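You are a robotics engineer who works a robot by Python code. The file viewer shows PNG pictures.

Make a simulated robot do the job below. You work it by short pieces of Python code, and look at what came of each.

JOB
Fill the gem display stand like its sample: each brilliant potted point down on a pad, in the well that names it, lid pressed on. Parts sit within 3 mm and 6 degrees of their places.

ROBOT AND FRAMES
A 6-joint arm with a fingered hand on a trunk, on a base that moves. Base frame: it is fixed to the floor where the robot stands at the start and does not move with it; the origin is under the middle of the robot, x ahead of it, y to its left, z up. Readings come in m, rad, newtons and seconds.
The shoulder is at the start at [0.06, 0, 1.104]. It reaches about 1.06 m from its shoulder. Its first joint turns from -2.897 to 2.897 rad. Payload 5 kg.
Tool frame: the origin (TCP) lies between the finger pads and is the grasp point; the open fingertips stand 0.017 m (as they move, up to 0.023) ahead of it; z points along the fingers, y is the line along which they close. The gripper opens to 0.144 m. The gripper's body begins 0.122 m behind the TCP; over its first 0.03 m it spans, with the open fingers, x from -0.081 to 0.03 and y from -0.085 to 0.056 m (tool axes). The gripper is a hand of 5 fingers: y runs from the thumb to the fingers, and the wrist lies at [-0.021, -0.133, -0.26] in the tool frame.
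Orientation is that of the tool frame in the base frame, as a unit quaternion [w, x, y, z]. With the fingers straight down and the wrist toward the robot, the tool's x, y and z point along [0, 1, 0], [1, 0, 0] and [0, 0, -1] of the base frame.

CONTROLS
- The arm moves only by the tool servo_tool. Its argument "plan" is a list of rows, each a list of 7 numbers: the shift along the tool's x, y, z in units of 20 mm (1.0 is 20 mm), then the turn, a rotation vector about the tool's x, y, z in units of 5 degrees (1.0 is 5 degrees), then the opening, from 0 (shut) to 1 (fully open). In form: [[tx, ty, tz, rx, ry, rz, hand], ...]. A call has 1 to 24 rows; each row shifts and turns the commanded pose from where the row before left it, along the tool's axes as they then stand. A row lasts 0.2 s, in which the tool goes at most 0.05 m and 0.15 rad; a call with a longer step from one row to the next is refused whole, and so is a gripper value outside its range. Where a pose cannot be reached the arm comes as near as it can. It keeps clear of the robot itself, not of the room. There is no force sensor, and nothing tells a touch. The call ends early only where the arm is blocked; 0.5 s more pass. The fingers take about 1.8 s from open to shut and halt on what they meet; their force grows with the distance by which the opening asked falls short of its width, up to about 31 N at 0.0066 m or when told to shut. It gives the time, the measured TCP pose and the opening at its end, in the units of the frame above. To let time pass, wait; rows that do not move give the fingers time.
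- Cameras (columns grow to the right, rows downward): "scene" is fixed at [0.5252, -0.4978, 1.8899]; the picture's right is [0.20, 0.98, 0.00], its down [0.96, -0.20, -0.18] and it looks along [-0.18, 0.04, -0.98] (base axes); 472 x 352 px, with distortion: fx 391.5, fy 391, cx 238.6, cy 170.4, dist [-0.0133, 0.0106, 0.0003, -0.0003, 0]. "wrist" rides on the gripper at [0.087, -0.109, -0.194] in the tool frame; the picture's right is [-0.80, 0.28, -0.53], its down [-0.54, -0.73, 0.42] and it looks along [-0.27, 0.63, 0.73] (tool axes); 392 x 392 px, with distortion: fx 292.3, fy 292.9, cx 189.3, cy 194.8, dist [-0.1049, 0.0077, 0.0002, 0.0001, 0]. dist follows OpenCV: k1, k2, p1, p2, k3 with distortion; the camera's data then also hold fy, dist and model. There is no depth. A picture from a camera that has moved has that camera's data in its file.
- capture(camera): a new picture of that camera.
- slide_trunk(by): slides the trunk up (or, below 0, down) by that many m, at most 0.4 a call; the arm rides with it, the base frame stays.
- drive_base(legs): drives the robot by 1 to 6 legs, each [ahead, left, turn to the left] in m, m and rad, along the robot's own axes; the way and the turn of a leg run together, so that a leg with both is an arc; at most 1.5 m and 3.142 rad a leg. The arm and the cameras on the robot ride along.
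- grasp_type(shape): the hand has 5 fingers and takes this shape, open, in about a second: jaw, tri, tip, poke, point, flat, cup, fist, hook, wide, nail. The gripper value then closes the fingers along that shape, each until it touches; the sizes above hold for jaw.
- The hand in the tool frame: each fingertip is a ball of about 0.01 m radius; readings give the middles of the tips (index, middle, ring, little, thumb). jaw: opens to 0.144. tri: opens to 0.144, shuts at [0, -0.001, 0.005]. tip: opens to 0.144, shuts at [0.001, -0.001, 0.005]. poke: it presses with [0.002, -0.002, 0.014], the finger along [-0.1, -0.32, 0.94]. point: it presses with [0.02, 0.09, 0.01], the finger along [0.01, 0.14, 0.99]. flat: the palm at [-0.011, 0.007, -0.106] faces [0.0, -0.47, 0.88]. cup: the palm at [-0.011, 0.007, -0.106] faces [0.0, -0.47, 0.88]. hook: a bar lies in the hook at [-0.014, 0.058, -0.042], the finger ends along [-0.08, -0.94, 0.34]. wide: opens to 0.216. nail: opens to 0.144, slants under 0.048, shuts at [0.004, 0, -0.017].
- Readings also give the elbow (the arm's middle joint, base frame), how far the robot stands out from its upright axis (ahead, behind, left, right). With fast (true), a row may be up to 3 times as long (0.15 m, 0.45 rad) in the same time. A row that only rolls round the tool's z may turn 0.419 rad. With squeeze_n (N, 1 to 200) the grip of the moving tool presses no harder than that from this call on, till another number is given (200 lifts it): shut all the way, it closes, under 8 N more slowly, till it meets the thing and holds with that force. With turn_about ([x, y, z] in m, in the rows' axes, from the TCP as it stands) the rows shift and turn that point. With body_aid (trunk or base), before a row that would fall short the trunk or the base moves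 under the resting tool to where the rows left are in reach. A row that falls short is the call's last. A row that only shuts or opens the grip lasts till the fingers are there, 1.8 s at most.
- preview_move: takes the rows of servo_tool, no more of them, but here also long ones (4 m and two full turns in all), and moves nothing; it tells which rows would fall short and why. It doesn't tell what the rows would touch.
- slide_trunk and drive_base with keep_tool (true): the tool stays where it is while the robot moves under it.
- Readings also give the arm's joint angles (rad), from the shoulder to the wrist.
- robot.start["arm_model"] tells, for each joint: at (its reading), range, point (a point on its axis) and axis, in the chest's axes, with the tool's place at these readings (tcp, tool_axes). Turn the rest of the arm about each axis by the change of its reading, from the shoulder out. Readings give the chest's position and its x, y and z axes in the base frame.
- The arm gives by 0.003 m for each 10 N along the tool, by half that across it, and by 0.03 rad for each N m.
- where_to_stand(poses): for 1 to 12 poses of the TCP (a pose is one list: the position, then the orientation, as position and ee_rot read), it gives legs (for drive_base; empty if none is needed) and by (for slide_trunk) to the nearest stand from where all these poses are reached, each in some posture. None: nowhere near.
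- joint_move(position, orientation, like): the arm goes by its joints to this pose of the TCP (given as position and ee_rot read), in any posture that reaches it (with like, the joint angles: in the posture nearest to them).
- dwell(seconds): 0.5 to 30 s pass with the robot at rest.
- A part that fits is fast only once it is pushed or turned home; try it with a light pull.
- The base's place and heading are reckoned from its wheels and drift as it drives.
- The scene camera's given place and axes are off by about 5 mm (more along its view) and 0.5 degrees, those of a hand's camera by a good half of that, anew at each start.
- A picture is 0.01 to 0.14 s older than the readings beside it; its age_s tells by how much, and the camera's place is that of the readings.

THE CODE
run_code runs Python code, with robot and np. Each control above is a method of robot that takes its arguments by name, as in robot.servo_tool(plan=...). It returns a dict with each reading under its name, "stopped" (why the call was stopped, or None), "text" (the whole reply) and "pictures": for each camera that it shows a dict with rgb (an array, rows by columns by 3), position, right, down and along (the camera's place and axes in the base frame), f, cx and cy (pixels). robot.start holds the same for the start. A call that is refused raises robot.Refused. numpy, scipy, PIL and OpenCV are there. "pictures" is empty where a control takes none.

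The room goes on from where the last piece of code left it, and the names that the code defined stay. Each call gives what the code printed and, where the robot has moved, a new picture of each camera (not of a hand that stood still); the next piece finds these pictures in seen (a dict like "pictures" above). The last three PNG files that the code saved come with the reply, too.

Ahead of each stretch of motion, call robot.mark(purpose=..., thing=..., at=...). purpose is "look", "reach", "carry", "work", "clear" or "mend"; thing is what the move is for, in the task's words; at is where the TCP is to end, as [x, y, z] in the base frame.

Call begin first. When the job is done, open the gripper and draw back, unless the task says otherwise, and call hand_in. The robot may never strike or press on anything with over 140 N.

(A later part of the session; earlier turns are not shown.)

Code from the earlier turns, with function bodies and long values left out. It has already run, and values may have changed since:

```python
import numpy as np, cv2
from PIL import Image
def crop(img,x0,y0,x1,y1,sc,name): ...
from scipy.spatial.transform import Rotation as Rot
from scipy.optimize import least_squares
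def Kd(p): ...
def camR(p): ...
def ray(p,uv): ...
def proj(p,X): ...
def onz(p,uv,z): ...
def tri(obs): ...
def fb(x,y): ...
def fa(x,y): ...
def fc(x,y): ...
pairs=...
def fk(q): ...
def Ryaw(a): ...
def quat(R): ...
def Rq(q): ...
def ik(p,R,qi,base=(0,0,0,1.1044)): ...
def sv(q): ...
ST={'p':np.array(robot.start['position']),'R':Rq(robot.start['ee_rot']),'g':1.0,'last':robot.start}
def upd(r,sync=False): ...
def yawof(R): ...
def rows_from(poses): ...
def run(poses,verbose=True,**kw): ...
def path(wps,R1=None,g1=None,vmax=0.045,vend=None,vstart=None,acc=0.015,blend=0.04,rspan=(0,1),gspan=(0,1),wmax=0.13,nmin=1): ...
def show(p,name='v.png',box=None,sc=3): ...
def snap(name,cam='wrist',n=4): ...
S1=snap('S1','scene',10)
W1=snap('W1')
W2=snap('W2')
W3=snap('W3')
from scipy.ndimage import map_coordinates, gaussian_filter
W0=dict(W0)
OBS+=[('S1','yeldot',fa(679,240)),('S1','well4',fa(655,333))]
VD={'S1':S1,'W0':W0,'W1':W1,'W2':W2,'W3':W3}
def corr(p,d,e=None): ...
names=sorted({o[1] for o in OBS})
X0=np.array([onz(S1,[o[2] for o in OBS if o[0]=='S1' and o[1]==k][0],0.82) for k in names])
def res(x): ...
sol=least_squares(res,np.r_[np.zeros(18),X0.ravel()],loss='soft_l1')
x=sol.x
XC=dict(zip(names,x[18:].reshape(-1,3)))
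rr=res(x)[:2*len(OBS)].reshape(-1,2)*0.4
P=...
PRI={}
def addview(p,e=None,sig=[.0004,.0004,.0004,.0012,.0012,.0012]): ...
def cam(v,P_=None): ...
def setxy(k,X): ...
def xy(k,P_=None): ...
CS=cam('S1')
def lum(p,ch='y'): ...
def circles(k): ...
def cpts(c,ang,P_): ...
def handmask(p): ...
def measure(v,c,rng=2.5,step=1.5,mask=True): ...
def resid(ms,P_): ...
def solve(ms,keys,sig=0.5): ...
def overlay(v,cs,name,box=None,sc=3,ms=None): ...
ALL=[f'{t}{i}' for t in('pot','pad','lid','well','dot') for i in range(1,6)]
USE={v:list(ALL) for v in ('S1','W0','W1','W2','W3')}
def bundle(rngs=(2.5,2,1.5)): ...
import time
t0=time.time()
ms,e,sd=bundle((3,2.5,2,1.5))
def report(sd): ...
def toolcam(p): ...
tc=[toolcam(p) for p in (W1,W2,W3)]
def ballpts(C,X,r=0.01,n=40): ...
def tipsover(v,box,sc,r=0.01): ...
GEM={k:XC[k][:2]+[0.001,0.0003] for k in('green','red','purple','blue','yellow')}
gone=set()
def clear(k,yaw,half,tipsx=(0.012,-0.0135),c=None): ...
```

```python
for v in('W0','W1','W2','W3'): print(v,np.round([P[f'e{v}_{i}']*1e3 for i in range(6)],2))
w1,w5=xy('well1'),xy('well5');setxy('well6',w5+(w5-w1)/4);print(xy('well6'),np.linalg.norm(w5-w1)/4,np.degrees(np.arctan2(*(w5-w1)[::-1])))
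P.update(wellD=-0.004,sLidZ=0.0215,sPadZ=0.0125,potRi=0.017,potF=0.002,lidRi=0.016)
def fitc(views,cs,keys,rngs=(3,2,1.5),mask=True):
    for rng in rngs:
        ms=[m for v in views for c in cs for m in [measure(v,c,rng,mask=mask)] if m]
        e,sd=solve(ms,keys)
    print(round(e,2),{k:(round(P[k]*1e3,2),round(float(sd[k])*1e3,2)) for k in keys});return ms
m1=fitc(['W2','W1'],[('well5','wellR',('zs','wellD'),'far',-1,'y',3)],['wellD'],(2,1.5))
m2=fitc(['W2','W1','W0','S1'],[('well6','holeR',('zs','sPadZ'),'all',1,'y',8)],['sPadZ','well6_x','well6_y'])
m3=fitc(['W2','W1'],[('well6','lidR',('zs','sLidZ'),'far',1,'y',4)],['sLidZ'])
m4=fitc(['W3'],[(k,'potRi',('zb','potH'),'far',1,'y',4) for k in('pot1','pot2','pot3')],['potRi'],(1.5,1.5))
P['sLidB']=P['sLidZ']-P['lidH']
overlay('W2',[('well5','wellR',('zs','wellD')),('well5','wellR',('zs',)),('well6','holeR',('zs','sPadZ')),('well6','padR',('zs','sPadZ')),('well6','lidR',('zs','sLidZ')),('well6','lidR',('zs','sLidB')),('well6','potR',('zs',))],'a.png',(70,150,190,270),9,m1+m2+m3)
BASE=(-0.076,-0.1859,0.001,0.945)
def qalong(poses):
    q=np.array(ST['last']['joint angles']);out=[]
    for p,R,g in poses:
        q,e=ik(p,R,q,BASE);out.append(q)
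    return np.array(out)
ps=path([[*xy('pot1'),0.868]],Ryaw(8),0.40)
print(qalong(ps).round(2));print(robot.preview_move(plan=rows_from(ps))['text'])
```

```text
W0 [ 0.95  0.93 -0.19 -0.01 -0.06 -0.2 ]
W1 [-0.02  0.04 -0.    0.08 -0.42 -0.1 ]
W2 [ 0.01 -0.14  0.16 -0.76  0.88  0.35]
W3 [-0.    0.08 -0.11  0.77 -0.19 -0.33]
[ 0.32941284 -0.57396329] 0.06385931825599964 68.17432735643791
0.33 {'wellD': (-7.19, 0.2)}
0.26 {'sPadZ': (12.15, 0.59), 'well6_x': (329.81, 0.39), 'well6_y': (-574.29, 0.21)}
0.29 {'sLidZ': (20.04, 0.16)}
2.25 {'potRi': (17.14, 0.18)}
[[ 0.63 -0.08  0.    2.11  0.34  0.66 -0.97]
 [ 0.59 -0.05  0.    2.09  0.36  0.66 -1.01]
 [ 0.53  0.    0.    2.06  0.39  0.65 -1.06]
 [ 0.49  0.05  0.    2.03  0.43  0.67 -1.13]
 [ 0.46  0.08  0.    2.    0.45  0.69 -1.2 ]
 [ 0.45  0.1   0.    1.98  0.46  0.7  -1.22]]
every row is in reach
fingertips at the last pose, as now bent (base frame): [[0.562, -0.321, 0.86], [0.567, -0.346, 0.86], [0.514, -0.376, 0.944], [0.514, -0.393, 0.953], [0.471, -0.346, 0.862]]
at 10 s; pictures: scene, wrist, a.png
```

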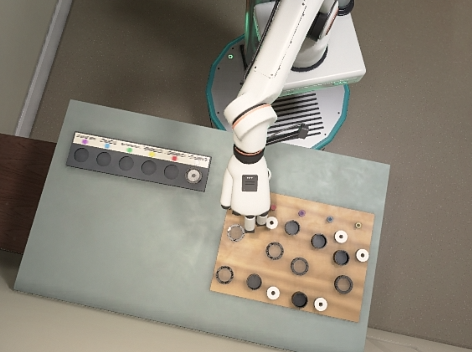

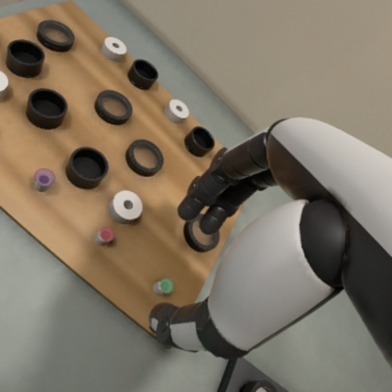

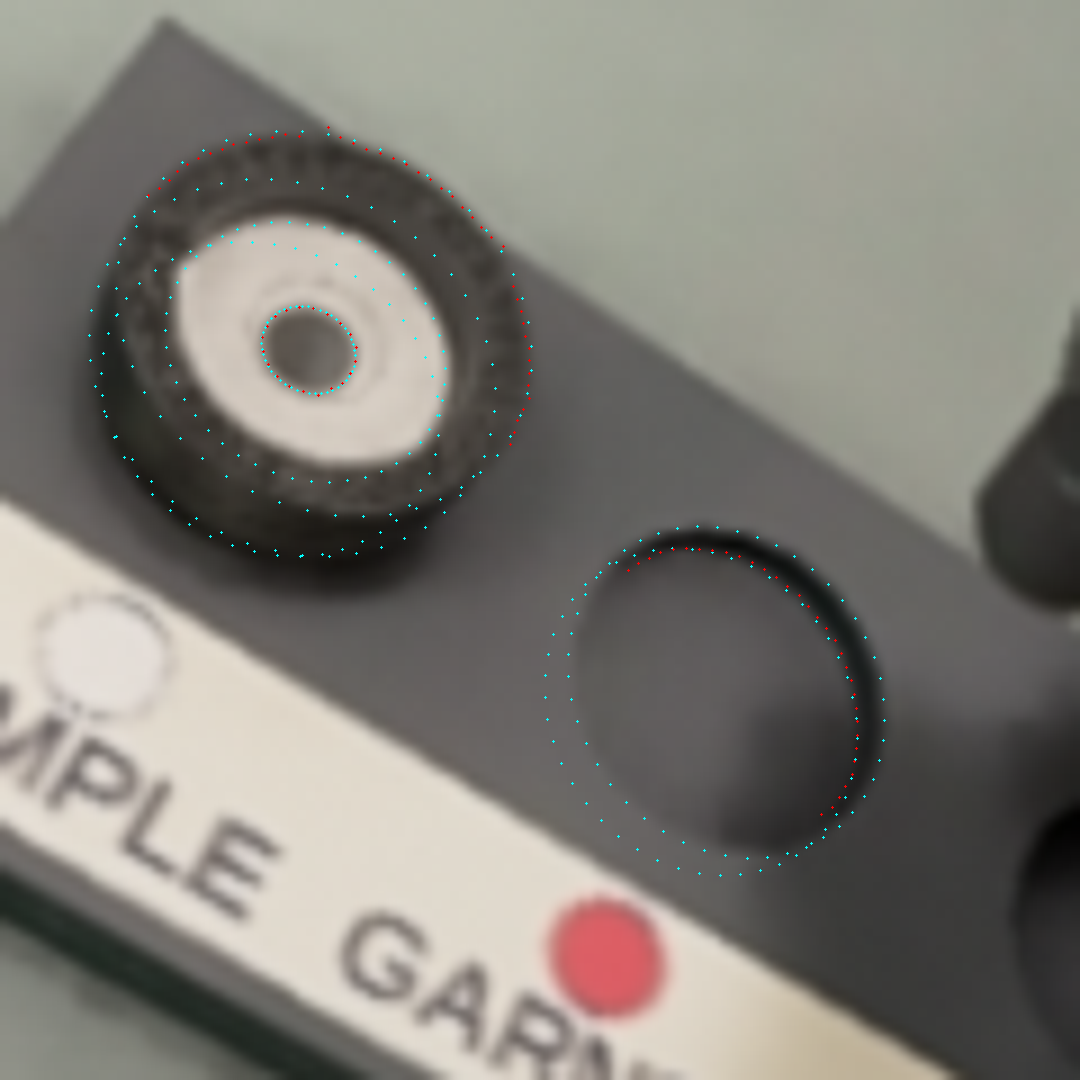

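```python
P['wellD']=-0.0055
def tcp_for(c,yaw,z,off=(-0.0005,0.0013)):
    R=Ryaw(yaw);return np.array([c[0],c[1],z])-R@[off[0],off[1],0]
robot.mark(purpose='reach',thing='first pot',at=list(tcp_for(xy('pot1'),8,0.833)))
r=run(path([tcp_for(xy('pot1'),8,0.866)],Ryaw(8),0.40));print(r['fingertips'])
TC=np.array([0.0875,-0.109,-0.194]);RC=np.mean([t[1] for t in tc],0);U,_,Vt=np.linalg.svd(RC);RC=U@Vt
def toolpose(p):
    R=camR(p)@RC.T;return p['position']-R@TC,R
W4=snap('W4');addview(W4);USE['W4']=list(ALL)
tp,tR=toolpose(W4);print((tp-ST['p'])*1e3,np.degrees(Rot.from_matrix(tR@ST['R'].T).as_rotvec()))
ms,e,sd=bundle((2.5,1.5));print(e)
def report(sd): print(' '.join(f"{k}={P[k]*1e3:.2f}({sd[k]*1e3:.2f})" for k in sd if '_' not in k))
report(sd);print(xy('pot1'),xy('well5'))
overlay('W4',[c for k in ALL for c in circles(k)],'a.png',(0,0,392,392),3,ms)
```

```text
t 12.3 n 6 pos [0.5153, -0.3402, 0.8649] err mm [-2.9  0.3 -1.1] rot deg [-0.11  0.4   0.03] w 0.0567 stop None
[[0.0124, 0.0387, 0.0062], [-0.0126, 0.0395, 0.0047], [-0.0349, -0.0093, -0.0778], [-0.0514, -0.012, -0.0879], [-0.0004, -0.0397, 0.0033]]
[-1.93256764  1.67343526 -1.3093486 ] [ 0.11863619  0.31710927 -0.04784537]
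0.1382404876239772
biasscene=-112.35(26.42) biaswrist=-277.20(29.61) dotR=6.07(0.08) ds0=4.83(3.22) ds1=1.18(4.82) ds2=7.25(3.21) ds3=-0.79(4.53) ds4=6.37(2.77) ds5=-7.26(1.76) dw0=-1.38(1.86) dw1=-2.17(1.67) dw2=-0.78(2.26) dw3=-3.15(1.26) dw4=1.70(1.13) dw5=-1.30(1.33) holeR=5.37(0.08) lidH=11.25(0.19) lidR=23.33(0.09) padH=14.28(0.21) padR=16.05(0.06) potH=19.91(0.21) potR=19.91(0.08) wellR=21.07(0.16) zb=811.30(2.92) zs=819.50(2.90)
[ 0.51961394 -0.33827802] [ 0.30524988 -0.6311779 ]
at 12 s; pictures: scene, wrist, a.png
```

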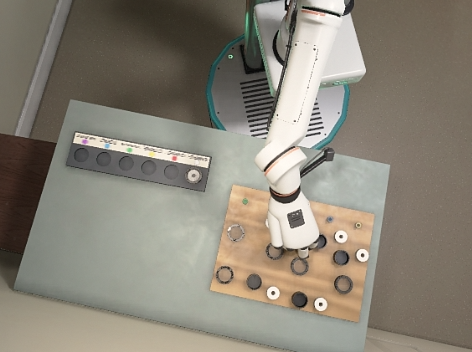

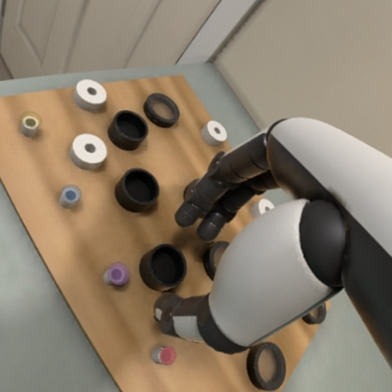

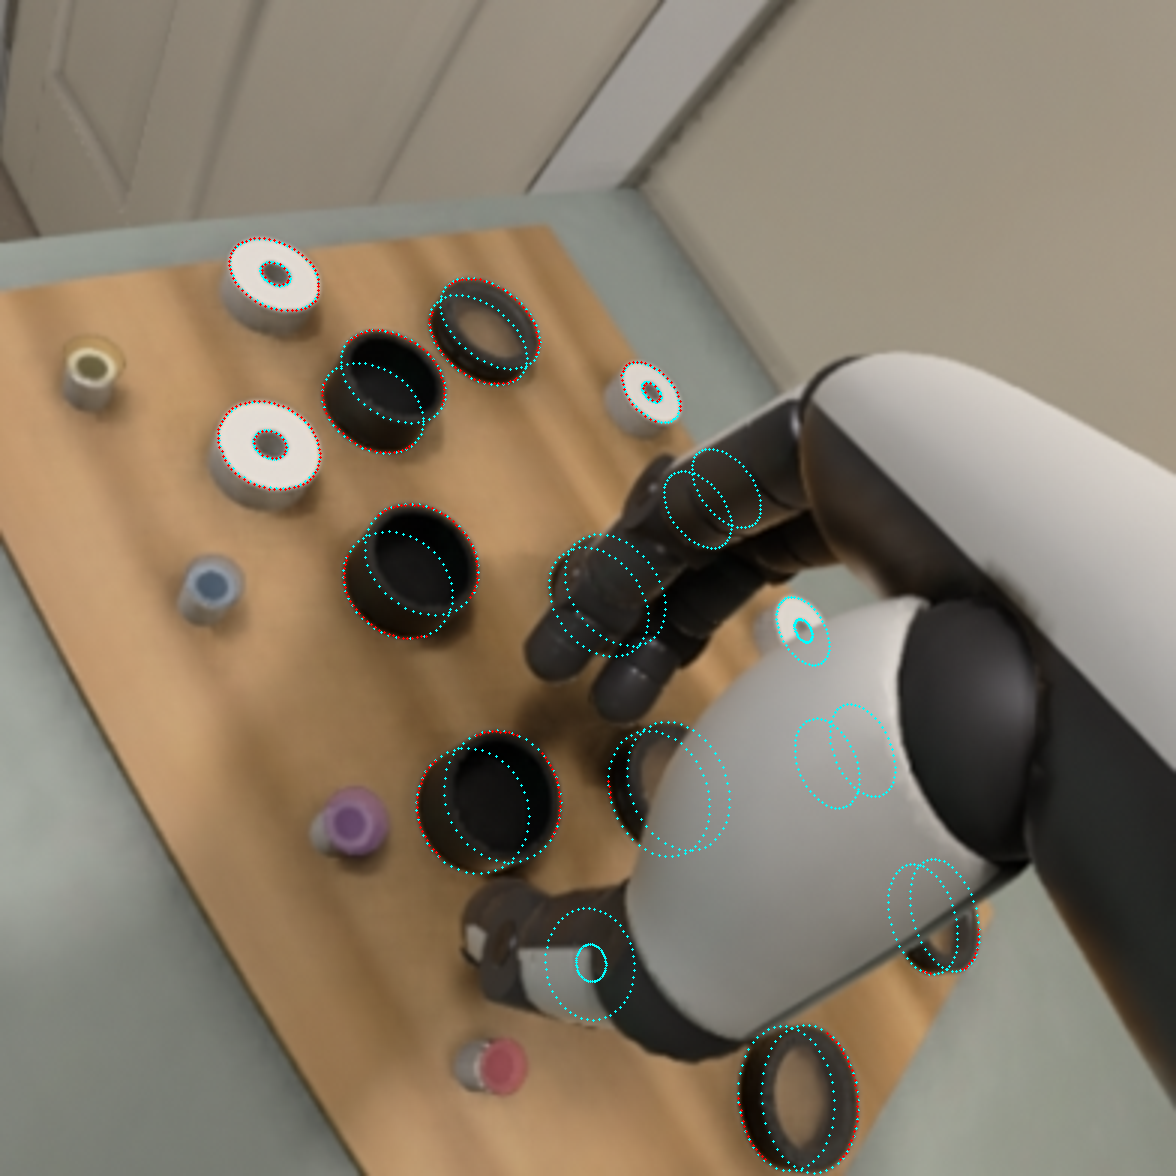

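```python
def fit_tip(p,j,r0=0.0085):
    """fingertip ball from its outline; returns offset (px) of the seen centre from the reading through the nominal camera"""
    tp,tR=toolpose(p);X=tp+tR@p['tips'][j];C=p
    uv0=proj(C,X);D=np.linalg.norm(X-C['position']);L=lum(p)
    c=uv0.copy();rad=r0/D*292
    angs=np.radians(np.arange(40,215,8)) if j<2 else np.radians(np.arange(160,290,8))
    for it in range(4):
        nr=np.c_[np.cos(angs),np.sin(angs)];ts=np.arange(-4,4.01,.1);sp=c+nr[:,None,:]*(rad+ts)[None,:,None]
        I=map_coordinates(L,[sp[...,1],sp[...,0]],order=3);G=I[:,10:]-I[:,:-10];tm=ts[5:-5];k=G.argmax(1);ok=G.max(1)>5
        pts=(c+nr*(rad+tm[k])[:,None])[ok]
        if len(pts)<6: return None
        s_=least_squares(lambda x:np.linalg.norm(pts-x[:2],axis=1)-x[2],[*c,rad],loss='soft_l1',f_scale=.3).x;c,rad=s_[:2],s_[2]
    return c.round(1),(c-uv0).round(1),round(rad*D/292*1e3,1),len(pts)
for p in (W1,W2,W3,W4):
    print(p['name'],[fit_tip(p,j) for j in (0,1,4)])
for p in (W2,W4):
    tp,tR=toolpose(p);X=tp+tR@p['tips'][0];print(proj(corr(p,np.array([P[f'dw{i}'] for i in range(6)])),X)-proj(p,X))
for v in('W0','W1','W2','W3','W4'): print(v,np.round([P[f'e{v}_{i}']*1e3 for i in range(6)],2))
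```

```text
W1 [(array([202.1, 183. ]), array([2.9, 0.1]), np.float64(10.2), 20), (array([219.9, 197.4]), array([0.9, 1.4]), np.float64(9.6), 22), (array([150.5, 373.7]), array([5.4, 8.6]), np.float64(13.8), 12)]
W2 [(array([188.6, 207. ]), array([ 1.1, -0.8]), np.float64(9.6), 22), (array([210.3, 221. ]), array([ 1.4, -0.1]), np.float64(9.8), 22), (array([162.4, 322.7]), array([-0.1,  7.7]), np.float64(11.6), 17)]
W3 [(array([187.5, 209.8]), array([1.7, 1.1]), np.float64(9.4), 22), (array([208.7, 224.3]), array([0.3, 1.8]), np.float64(9.3), 22), (array([165. , 318.3]), array([2.5, 3.2]), np.float64(12.6), 17)]
W4 [(array([184.7, 216.4]), array([1.4, 1.4]), np.float64(9.3), 22), (array([207. , 230.2]), array([0.6, 2.1]), np.float64(9.6), 22), (array([177.2, 311.1]), array([9.7, 6.5]), np.float64(18.8), 14)]
[1.00963182 1.43369353]
[1.0460468  1.45271601]
W0 [ 1.23  1.31  0.03  0.22 -0.5  -0.43]
W1 [ 0.04  0.06  0.05  0.29 -0.72 -0.16]
W2 [-0.13 -0.21  0.06 -0.73  1.05  0.06]
W3 [ 0.3   0.25 -0.05  1.45 -0.25 -0.58]
W4 [-0.23 -0.13 -0.06 -0.98  0.12  0.62]
at 12 s; pictures: none, as the robot has not moved
```

```python
def sync(p):
    tp,tR=toolpose(p);ST['p'],ST['R']=tp.copy(),tR.copy()
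def grip(g,**kw): return [(ST['p'].copy(),ST['R'].copy(),g)]
def then(ps,g): return ps+[(ps[-1][0],ps[-1][1],g)]
def err(p,label=''):
    tp,tR=toolpose(p);print(label,'cam-derived err mm',((tp-ST['p'])*1e3).round(1),'deg',np.degrees(Rot.from_matrix(tR@ST['R'].T).as_rotvec()).round(2))
sync(W4)
ZG=P['zb']+0.016+0.005
tgt=tcp_for(xy('pot1'),8,ZG)
ps=path([tgt+[0,0,0.015],tgt],Ryaw(8),vmax=0.014,vend=0.003)
r=run(then(then(ps,0.40),0.0),squeeze_n=10);print(r['fingertips'])
W5=snap('W5');err(W5);show(W5,'a.png',(110,170,270,350),6)
```

```text
t 14.9 n 5 pos [0.519, -0.3407, 0.8332] err mm [ 0.7 -2.7  0.9] rot deg [-0.08 -0.09 -0.13] w 0.0295 stop None
[[0.0133, 0.023, 0.0062], [-0.0137, 0.0255, 0.0063], [-0.0352, -0.0093, -0.0818], [-0.0514, -0.0103, -0.0914], [-0.0003, -0.0301, 0.0043]]
 cam-derived err mm [ 1.4 -2.   0.1] deg [-0.07 -0.17 -0.01]
at 15 s; pictures: scene, wrist, a.png
```

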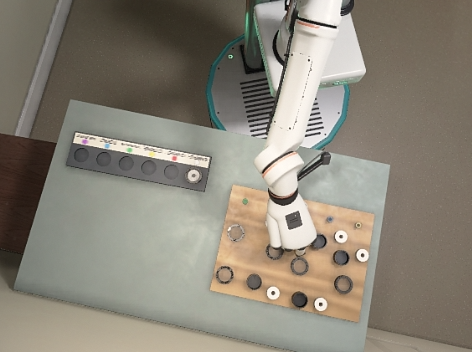

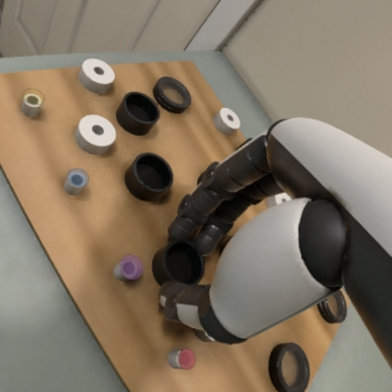

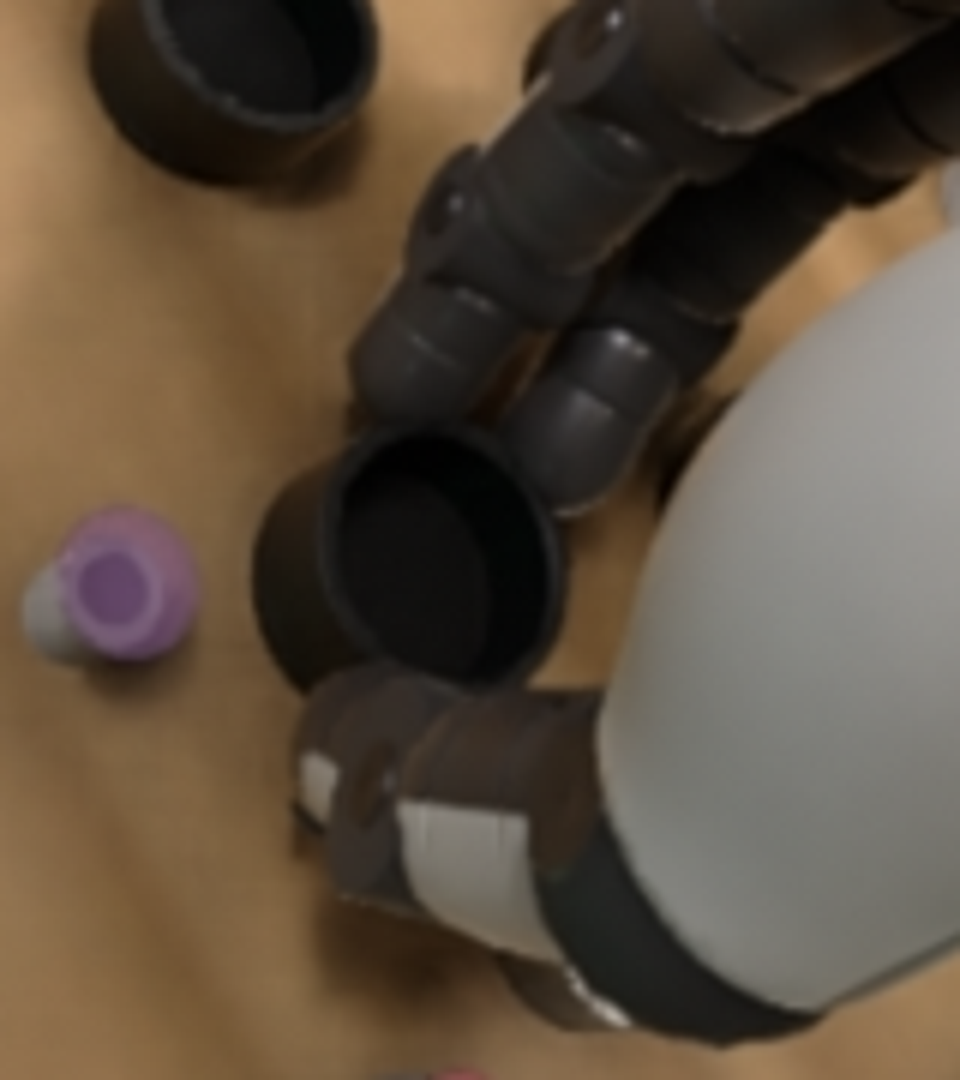

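```python
DW=lambda:np.array([P[f'dw{i}'] for i in range(6)])
def truepose(v):
    C=cam(v);d=DW();R=camR(C)@Rot.from_rotvec(d[3:]).as_matrix().T;pos=C['position']-R@d[:3];Rt=R@RC.T
    return pos-Rt@TC,Rt
def localize(p,objs,sig=[.001,.001,.001,.003,.003,.003],rngs=(3,2,1.5)):
    addview(p,sig=sig);v=p['name']
    for rng in rngs:
        ms=[m for k in objs for c in circles(k) for m in [measure(v,c,rng)] if m]
        e,sd=solve(ms,[f'e{v}_{i}' for i in range(6)])
    tp,tR=truepose(v);t2,R2=toolpose(p)
    print(v,'rms',round(e,2),'n',sum(len(m[2]) for m in ms),'true',tp.round(4),'| camread-true',((t2-tp)*1e3).round(1),'read-true',((p['tp']-tp)*1e3).round(1),'| tilt',np.degrees(Rot.from_matrix(tR@Ryaw(yawof(tR)).T).as_rotvec()).round(2),'yaw',round(yawof(tR),2),'camread rot',np.degrees(Rot.from_matrix(R2@tR.T).as_rotvec()).round(2))
    return ms
rest=[k for k in ALL if k!='pot1']
_=localize(W3,rest);_=localize(W4,rest);_=localize(W5,rest)
print('target',tgt)
def inhand(p,kind,init,rngs=(4,3,2,1.5),name=None,fixz=None,tilt=0.02):
    """pose of the held round part in the tool frame: x, y, z of its bottom centre and two tilts"""
    tp,tR=toolpose(p);C=corr(p,DW());L=lum(p);Rr=P[kind+'R'];Hh=P[kind+'H']
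    cs={'pot':[(Rr,Hh,'far',1),(Rr,0,'near',1),(P['potRi'],Hh,'far',1)],'lid':[(Rr,Hh,'far',1),(Rr,0,'near',1)],'pad':[(Rr,Hh,'all',-1),(P['holeR'],Hh,'all',1)]}[kind]
    def pts(x,r,h,ang):
        Ro=Rot.from_rotvec([x[3],x[4],0]).as_matrix()
        return tp+(x[:3]+np.c_[r*np.cos(ang),r*np.sin(ang),np.full(len(ang),-h)]@Ro.T)@tR.T
    x=np.r_[init,0,0].astype(float);x0=x.copy()
    tips=[proj(C,tp+tR@p['tips'][j]) for j in(0,1,4) if p['tips'][j][2]>-0.03]
    for rng in rngs:
        M=[]
        for r_,h,part,pol in cs:
            ang=np.linspace(0,2*np.pi,max(24,int(r_*5000)),endpoint=False);uv=proj(C,pts(x,r_,h,ang));tg=proj(C,pts(x,r_,h,ang+1e-3))-uv
            nr=np.c_[tg[:,1],-tg[:,0]];nr/=np.linalg.norm(nr,axis=1)[:,None];nr*=np.sign(((uv-uv.mean(0))*nr).sum(1))[:,None]
            vd=x[:2]-TC[:2];vd/=np.linalg.norm(vd);fac=np.cos(ang)*vd[0]+np.sin(ang)*vd[1]
            ok={'far':fac>0.1,'near':fac<-0.1,'all':fac>-2}[part]
            th=tips[-1];ok&=~((uv[:,1]>th[1]-19)&(uv[:,0]>th[0]-19))
            if r_==Rr and kind!='pad':
                for t in tips[:-1]: ok&=np.linalg.norm(uv-t,axis=1)>13.5
            ts=np.arange(-rng-.5,rng+.51,0.1);sp=uv[:,None,:]+ts[None,:,None]*nr[:,None,:]
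            I=map_coordinates(L,[sp[...,1],sp[...,0]],order=3);G=(I[:,10:]-I[:,:-10])*pol;tm=ts[5:-5];j=G.argmax(1)
            ok&=(j>0)&(j<len(tm)-1)&(G.max(1)>5)
            M.append((r_,h,ang[ok],(uv+tm[j][:,None]*nr)[ok],nr[ok],pol))
        def f(x): return np.r_[np.concatenate([((proj(C,pts(x,r_,h,a))-u)*n).sum(1)+P['biaswrist']*pol for r_,h,a,u,n,pol in M if len(a)])/0.4,(x[2]-x0[2])/(fixz or 0.001),x[3:]/tilt]
        so=least_squares(f,x,loss='soft_l1',x_scale=[.001,.001,.001,.03,.03]);x=so.x
    sd=np.sqrt(np.diag(np.linalg.inv(so.jac.T@so.jac)))
    print(kind,'in hand mm',(x[:3]*1e3).round(1),'tilt deg',np.degrees(x[3:]).round(1),'sd',(sd[:3]*1e3).round(1),np.degrees(sd[3:]).round(1),'rms',round(np.median(np.abs(so.fun))*.6,2),'n',len(so.fun))
    if name:
        x0_,y0_,sc=125,195,8;I=np.array(Image.fromarray((255*(p['rgbf'][y0_:y0_+130,x0_:x0_+130]/255)**0.65).astype(np.uint8)).resize((130*sc,130*sc),Image.BICUBIC))
        T=lambda uv:np.round(((uv-[x0_,y0_]+.5)*sc-.5)).astype(int)
        for r_,h,a,u,n,pol in M:
            for q in T(proj(C,pts(x,r_,h,np.linspace(0,2*np.pi,60)))): cv2.circle(I,(int(q[0]),int(q[1])),1,(0,255,255),-1)
            for q in T(u): cv2.circle(I,(int(q[0]),int(q[1])),2,(255,0,0),-1)
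        Image.fromarray(I).save(name)
    return x
tp,tR=truepose('W5');print('pot before grasp, tool frame',(tR.T@(np.r_[xy('pot1'),P['zb']]-tp)*1e3).round(1))
h=inhand(W5,'pot',[0.001,-0.001,tp[2]-P['zb']],name='a.png')
```

```text
W3 rms 0.12 n 602 true [ 0.43  -0.43   0.893] | camread-true [-0.3 -0.5  0.1] read-true [ 0.9 -0.2  0.1] | tilt [-0.28  0.24  0.  ] yaw -11.89 camread rot [-0.08  0.    0.05]
W4 rms 0.12 n 453 true [ 0.5161 -0.3391  0.8647] | camread-true [0.2 0.2 0. ] read-true [-0.8 -1.1  0.2] | tilt [ 0.05  0.32 -0.  ] yaw 7.99 camread rot [ 0.06 -0.   -0.04]
W5 rms 0.18 n 490 true [ 0.5189 -0.3396  0.8328] | camread-true [ 0.8 -0.4 -0.3] read-true [ 0.1 -1.1  0.4] | tilt [-0.07 -0.18 -0.  ] yaw 7.97 camread rot [-0.    0.01  0.02]
target [ 0.51825701 -0.33796381  0.83230267]
pot before grasp, tool frame [ 1.2  0.9 21.5]
pot in hand mm [-0.1 -2.5 22.3] tilt deg [ 0.3 -0.1] sd [0.2 0.4 0.5] [1.  0.8] rms 0.25 n 72
at 15 s; pictures: a.png
```

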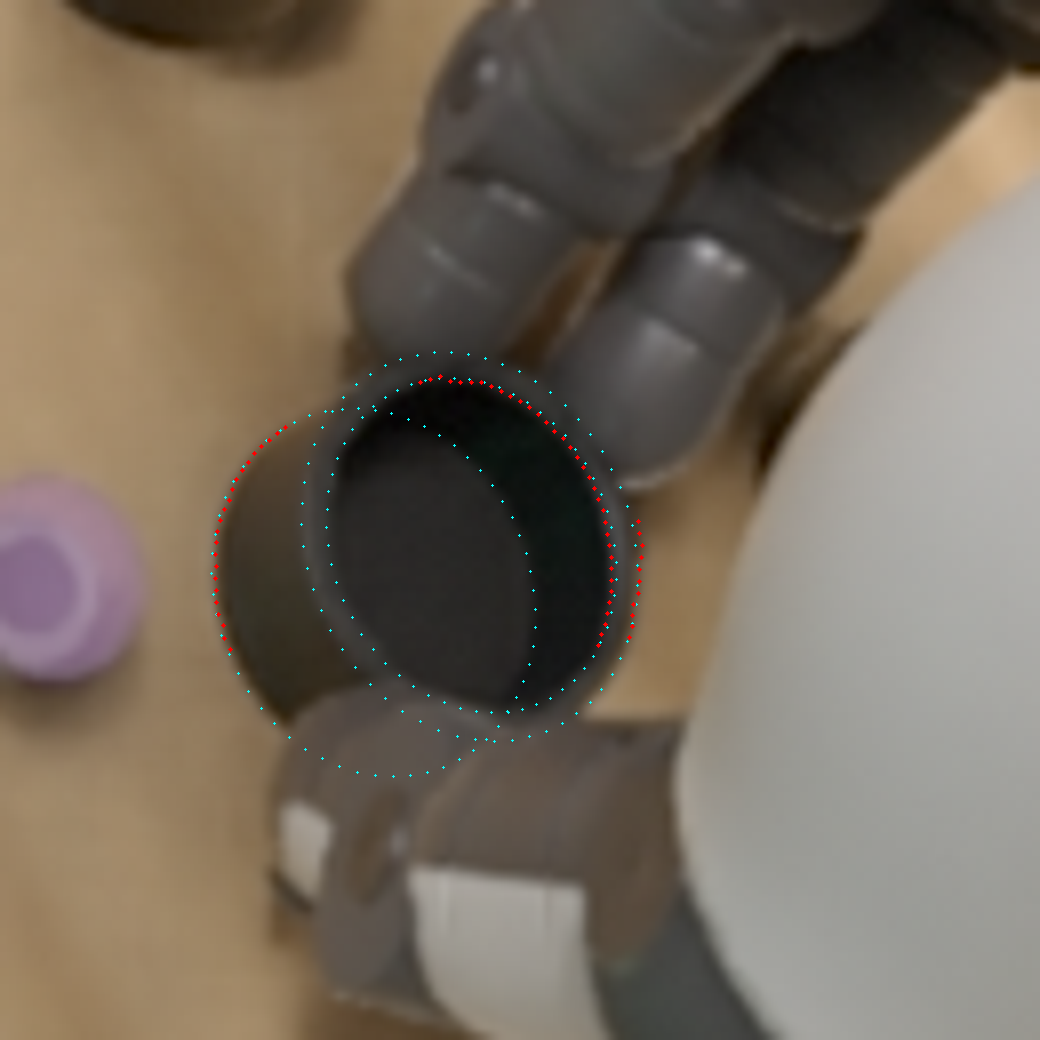

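```python
gone.add('pot1');USE['W5']=[k for k in ALL if k!='pot1']
def place_tcp(c,zbot,yaw,h):
    R=Ryaw(yaw);return np.array([c[0],c[1],zbot])-R@h[:3]
def carry(tgt,yaw,zc=0.892,g=None,**kw):
    p=ST['p'];return path([[p[0],p[1],zc],[tgt[0],tgt[1],zc],tgt],Ryaw(yaw),g,rspan=(0.12,0.88),blend=0.05,vmax=0.049,**kw)
def runs(ps,**kw):
    for i in range(0,len(ps),24): r=run(ps[i:i+24],**kw)
    return r
def check(ps):
    t=robot.preview_move(plan=rows_from(ps[:24]))['text'];q=qalong(ps)
    print(len(ps),t.split('\n')[0],'| min q6',q[:,5].min().round(2),'max dq',np.abs(np.diff(q,axis=0)).max(0).round(2))
    return t.startswith('every row')
sync(W5);ST['g']=0.0
YW=-15
tgt=place_tcp(xy('well1'),P['zs']+0.010,YW,h)
ps=carry(tgt,YW)
if check(ps):
    robot.mark(purpose='carry',thing='pot to the AMETHYST well',at=list(place_tcp(xy('well1'),P['zs']-0.005,YW,h)))
    r=runs(ps);print(r['fingertips'])
    W6=snap('W6');err(W6);show(W6)
```

```text
18 every row is in reach | min q6 0.64 max dq [0.1  0.09 0.   0.14 0.08 0.09 0.11]
t 19.7 n 18 pos [0.2122, -0.869, 0.853] err mm [-0.3  0.3  1.2] rot deg [-0.32  0.04  0.3 ] w 0.0308 stop None
[[0.0133, 0.023, 0.0062], [-0.0122, 0.024, 0.0051], [-0.0363, -0.0062, -0.0931], [-0.0524, -0.0084, -0.0992], [0.0013, -0.0294, 0.0039]]
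 cam-derived err mm [0.1 0.5 1.3] deg [-0.22 -0.02  0.24]
at 20 s; pictures: scene, wrist, v.png
```

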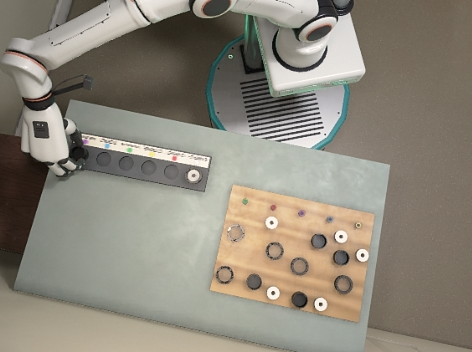

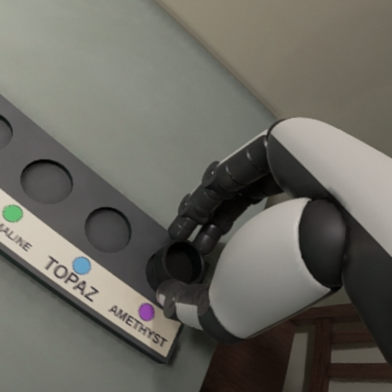

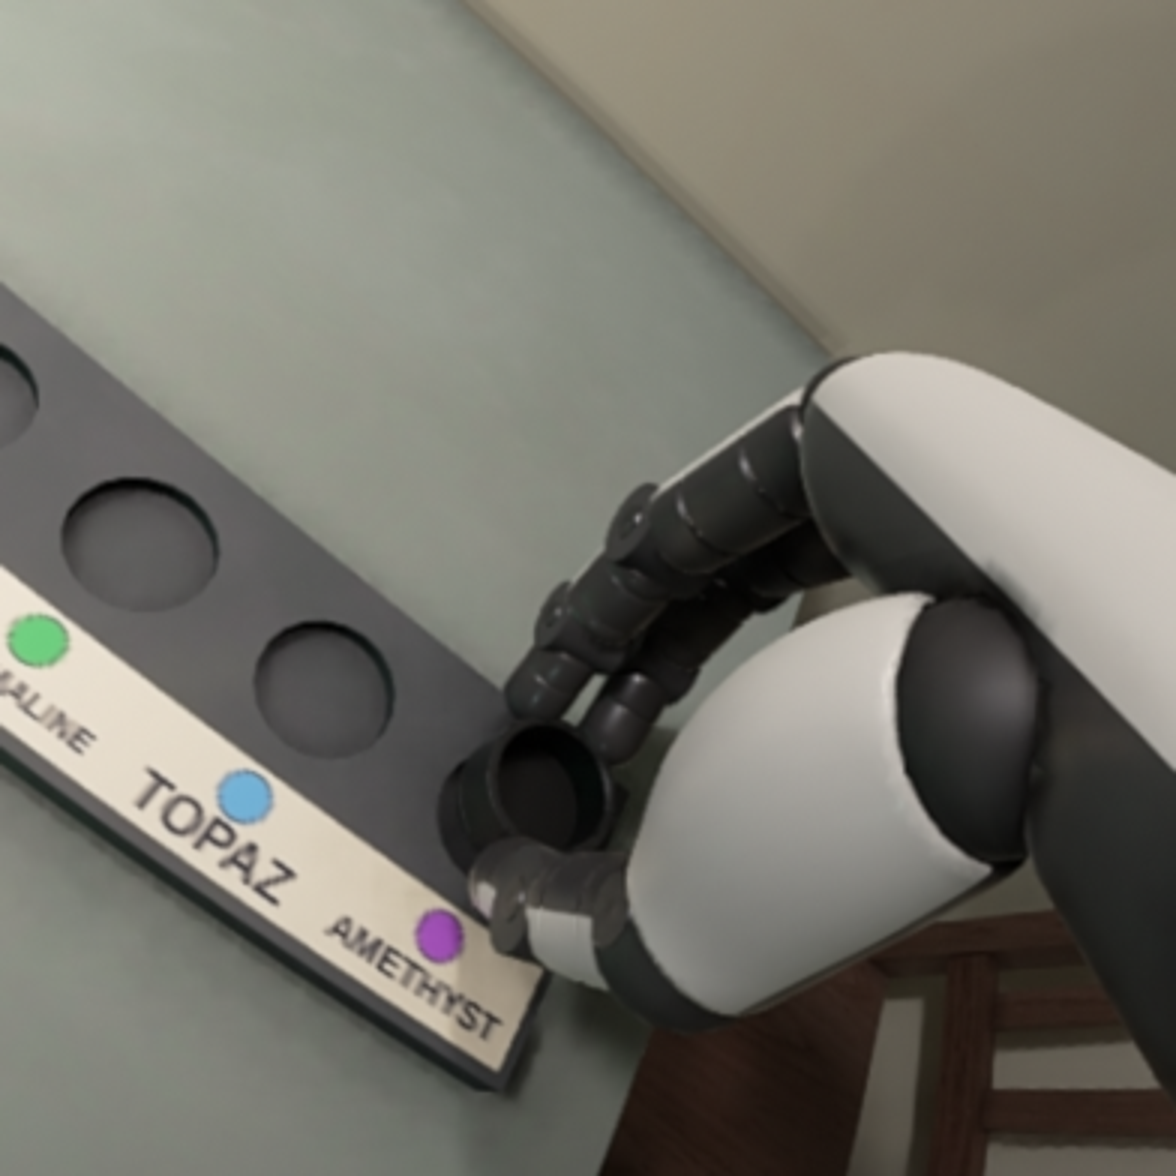

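```python
w1,w5=xy('well1'),xy('well5')
P.update(st_x=float((w1[0]+w5[0])/2),st_y=float((w1[1]+w5[1])/2),sta=float(np.arctan2(*(w5-w1)[::-1])),pitch=0.064,dotn=-0.038,dotu=0.0)
def xy(k,P_=None):
    P_=P_ or P;t=k.rstrip('0123456789')
    if t in('well','dot'):
        u=np.array([np.cos(P_['sta']),np.sin(P_['sta'])]);n=np.array([u[1],-u[0]]);i=int(k[len(t):])-3
        return np.array([P_['st_x'],P_['st_y']])+u*P_['pitch']*i+(n*P_['dotn']+u*P_['dotu'] if t=='dot' else 0)
    return np.array([P_[k+'_x'],P_[k+'_y']])
def deps(k):
    t=k.rstrip('0123456789')
    return ['st_x','st_y','sta','pitch']+(['dotn','dotu'] if t=='dot' else []) if t in('well','dot') else [k+'_x',k+'_y']
from scipy.sparse import lil_matrix
from scipy.optimize._numdiff import approx_derivative,group_columns
def alldeps(v,c): 
    s_=VD[v]['cam']=='scene'
    return deps(c[0])+[c[1],*c[2],'bias'+VD[v]['cam']]+[('ds' if s_ else 'dw')+str(j) for j in range(6)]+([] if s_ else [f'e{v}_{j}' for j in range(6)])
def solve(ms,keys,sig=0.5,its=4):
    keys=list(keys);pk=[k for k in keys if k in PRI];ki={k:i for i,k in enumerate(keys)}
    def f(x):
        Q=dict(P);Q.update(zip(keys,x))
        return np.r_[np.concatenate(resid(ms,Q))/sig,[(Q[k]-PRI[k][0])/PRI[k][1] for k in pk]]
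    x=np.array([P[k] for k in keys]);n=sum(len(m[2]) for m in ms)
    Sp=np.zeros((n+len(pk),len(keys)),bool);i=0
    for v,c,ang,_,_ in ms:
        for k in alldeps(v,c):
            if k in ki: Sp[i:i+len(ang),ki[k]]=1
        i+=len(ang)
    for j,k in enumerate(pk): Sp[n+j,ki[k]]=1
    from scipy.sparse import csr_matrix
    Sp=csr_matrix(Sp.astype(int));gr=group_columns(Sp)
    for it in range(its):
        r_=f(x)
        if it==0: J=approx_derivative(f,x,method='2-point',abs_step=1e-6,f0=r_,sparsity=(Sp,gr)).toarray()
        w=np.ones(len(r_));w[:n]=1/(1+(r_[:n]*sig/0.4)**2)
        A=J.T@(J*w[:,None])+np.eye(len(keys))*(1/0.05**2);x=x-np.linalg.solve(A,J.T@(w*r_))
    P.update(zip(keys,map(float,x)));r_=f(x)[:n]*sig
    return np.median(np.abs(r_))*1.48,dict(zip(keys,np.sqrt(np.diag(np.linalg.inv(A)))))
def bundle(rngs=(2.5,1.5),fixed=()):
    for rng in rngs:
        ms=[m for v,ks in USE.items() for k in ks for c in circles(k) for m in [measure(v,c,rng)] if m]
        keys=set()
        for v,c,*_ in ms: keys|=set(alldeps(v,c))
        e,sd=solve(ms,sorted(keys-set(fixed)),its=6)
    return ms,e,sd
_c0=circles
P['wellRf']=P['wellR']
def circles(k):
    if k.startswith('well'): return [(k,'wellRf',('zs',),'far',1,'y',4),(k,'wellR',('zs',),'near',-1,'y',1.5)]
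    return _c0(k)
PRI['dotu']=(0,0.0002)
DOTS=[f'dot{i}' for i in range(1,6)]
addview(W6,sig=[.0005]*3+[.0012]*3);USE['W6']=DOTS+['well2','well3','well4']
for v in('W3','W4','W5'):
    for i in range(6): PRI[f'e{v}_{i}']=(0,.0005 if i<3 else .0012)
ms,e,sd=bundle((3,2,1.5));print(e);report(sd)
print([xy(f'well{i}').round(4) for i in range(1,7)])
for v in USE:
    if v[0]=='W': print(v,np.round([P[f'e{v}_{i}']*1e3 for i in range(6)],2))
overlay('W6',[c for k in USE['W6']+['well1'] for c in circles(k)],'b.png',(0,130,220,350),5,ms)
h=inhand(W6,'pot',h[:3],name='a.png')
tp,tR=truepose('W6');print('pot bottom',(tp+tR@h[:3]).round(4),'well',xy('well1').round(4))
```

```text
0.1487563485875061
biasscene=-89.14(25.35) biaswrist=-255.75(27.82) dotR=6.08(0.05) dotn=-38.59(0.12) dotu=-0.00(0.08) ds0=4.76(3.05) ds1=0.47(4.69) ds2=6.28(3.11) ds3=-2.04(4.41) ds4=6.43(2.54) ds5=-5.82(1.36) dw0=-1.36(1.85) dw1=-2.51(1.63) dw2=-0.67(2.25) dw3=-3.52(1.08) dw4=2.21(0.99) dw5=-0.48(1.07) holeR=5.37(0.06) lidH=11.24(0.17) lidR=23.34(0.08) padH=14.28(0.20) padR=16.15(0.05) pitch=64.07(0.10) potH=19.97(0.18) potR=19.91(0.07) sta=1185.75(1.45) wellR=16.53(0.10) wellRf=20.77(0.08) zb=810.83(2.90) zs=819.38(2.88)
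[array([ 0.2095, -0.8692]), array([ 0.2335, -0.8098]), array([ 0.2576, -0.7505]), array([ 0.2817, -0.6911]), array([ 0.3057, -0.6317]), array([ 0.3298, -0.5723])]
W0 [ 0.84  1.45  0.15  0.08 -0.52 -0.41]
W1 [-0.13 -0.   -0.02  0.16 -0.31 -0.23]
W2 [-0.27 -0.28  0.01 -0.84  1.4  -0.12]
W3 [ 0.58  0.25 -0.14  1.36 -0.12 -0.8 ]
W4 [ 0.14 -0.29 -0.26 -1.07 -0.1   0.67]
W5 [-0.4   0.16  0.13  0.09 -0.08 -0.12]
W6 [ 0.29  0.3   0.26  0.43 -0.65  0.47]
pot in hand mm [-2.1  1.7 28. ] tilt deg [4.2 5.8] sd [0.5 0.8 1. ] [1.5 1.3] rms 0.21 n 50
pot bottom [ 0.2143 -0.8709  0.8253] well [ 0.2095 -0.8692]
at 20 s; pictures: b.png, a.png
```

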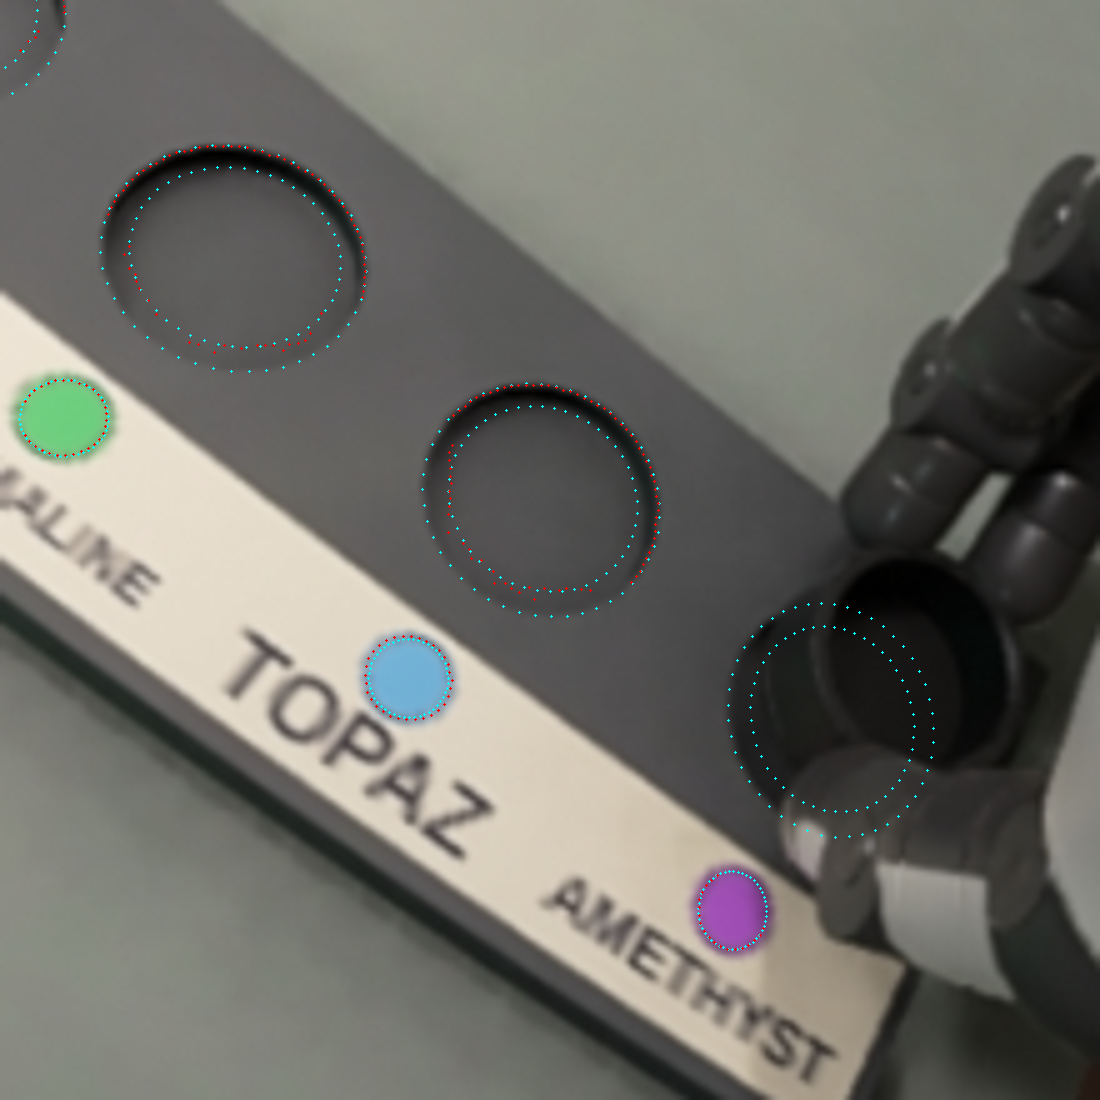

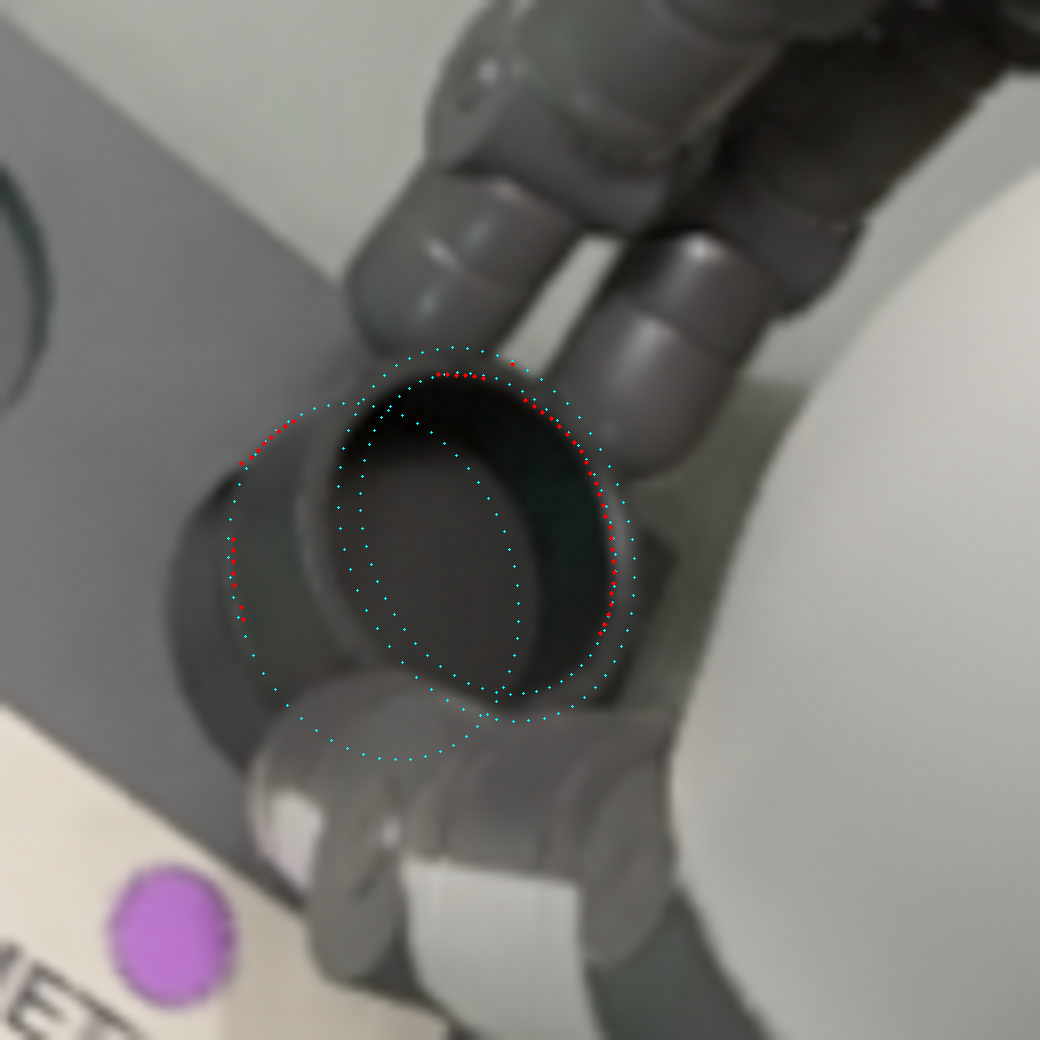

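```python
def circles(k):
    if k.startswith('well'): return [(k,'wellRf',('zs',),'far',1,'y',4),(k,'wellR',('zs',),'near',1,'y',1.5)]
    return _c0(k)
P['wellR']=0.021;USE['W6']=DOTS+['well2','well3','well4']
ms,e,sd=bundle((2,1.5));print(e);report(sd)
print([xy(f'well{i}').round(4) for i in range(1,7)])
overlay('W6',[c for k in USE['W6']+['well1'] for c in circles(k)],'b.png',(0,130,220,350),5,ms)
tp,tR=truepose('W5');h=inhand(W5,'pot',[0,-0.0025,tp[2]-P['zb']],fixz=0.0005)
tp,tR=truepose('W6');print('pot bottom',(tp+tR@h[:3]).round(4),'well',xy('well1').round(4))
```

```text
0.1056043771954197
biasscene=-44.48(23.55) biaswrist=-244.20(26.95) dotR=6.09(0.05) dotn=-38.60(0.11) dotu=-0.02(0.08) ds0=6.10(3.01) ds1=-0.06(4.69) ds2=6.21(3.10) ds3=-1.98(4.42) ds4=5.20(2.51) ds5=-6.18(1.34) dw0=-1.75(1.84) dw1=-2.28(1.62) dw2=-1.01(2.24) dw3=-3.27(1.07) dw4=2.50(0.98) dw5=-0.59(1.06) holeR=5.34(0.06) lidH=11.24(0.17) lidR=23.30(0.08) padH=14.28(0.20) padR=16.16(0.05) pitch=64.14(0.10) potH=19.96(0.18) potR=19.87(0.07) sta=1185.73(1.37) wellR=20.89(0.07) wellRf=20.80(0.08) zb=811.06(2.90) zs=819.12(2.88)
[array([ 0.2092, -0.8692]), array([ 0.2333, -0.8097]), array([ 0.2574, -0.7503]), array([ 0.2814, -0.6908]), array([ 0.3055, -0.6314]), array([ 0.3296, -0.5719])]
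pot in hand mm [ 0.2 -2.7 22.2] tilt deg [ 0.4 -0.1] sd [0.2 0.4 0.5] [1.  0.9] rms 0.3 n 72
pot bottom [ 0.2105 -0.8678  0.8311] well [ 0.2092 -0.8692]
at 20 s; pictures: b.png
```

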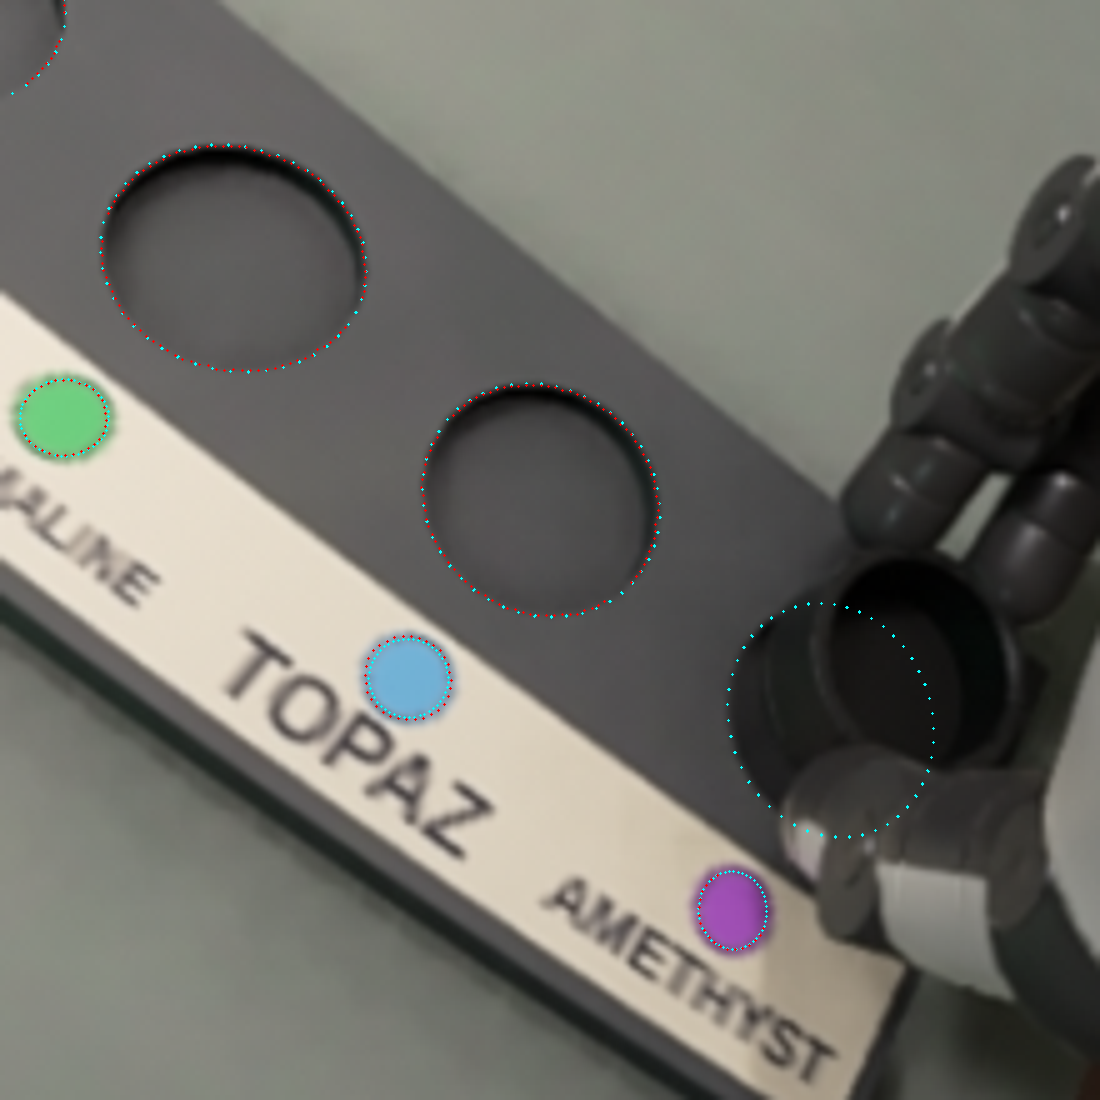

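```python
def synct(v):
    tp,tR=truepose(v);ST['p'],ST['R']=tp.copy(),tR.copy()
def lower(v,h,c,zbot,n=3):
    """rows that take the held part from where view v has it to over c at height zbot; the side shift comes first"""
    synct(v);cur=ST['p']+ST['R']@h[:3];d=np.r_[c,zbot]-cur;out=[]
    for k in range(1,n+1):
        t=k/n;a=min(1,t*n/max(1,n-1)) if n>1 else 1
        out.append((ST['p']+np.r_[d[:2]*a,d[2]*(1-(1-t)**1.5)],ST['R'].copy(),ST['g']))
    return out
NV=[6]
def look(objs,sig=[.0006]*3+[.0015]*3):
    NV[0]+=1;p=snap(f'W{NV[0]}');localize(p,objs,sig=sig,rngs=(2.5,1.5));return p['name']
def where(v,h,c,zref):
    tp,tR=truepose(v);b=tp+tR@h[:3];d=(b-np.r_[c,zref])*1e3;print('  part minus place mm',d.round(1));return d
r=run(lower('W6',h,xy('well1'),P['zs']+0.002))
v=look(DOTS+['well2','well3','well4']);where(v,h,xy('well1'),P['zs'])
```

```text
t 20.6 n 3 pos [0.2113, -0.8695, 0.8424] err mm [-0.4  0.5 -0.9] rot deg [0.03 0.08 0.04] w 0.0304 stop None
W7 rms 0.2 n 289 true [ 0.2119 -0.8699  0.8429] | camread-true [ 0.6 -0.3 -0.2] read-true [-0.6  0.4 -0.5] | tilt [-0.14 -0.04 -0.  ] yaw -14.76 camread rot [-0.06 -0.01  0.03]
  part minus place mm [0.1 0.1 1.6]
at 21 s; pictures: scene, wrist
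```

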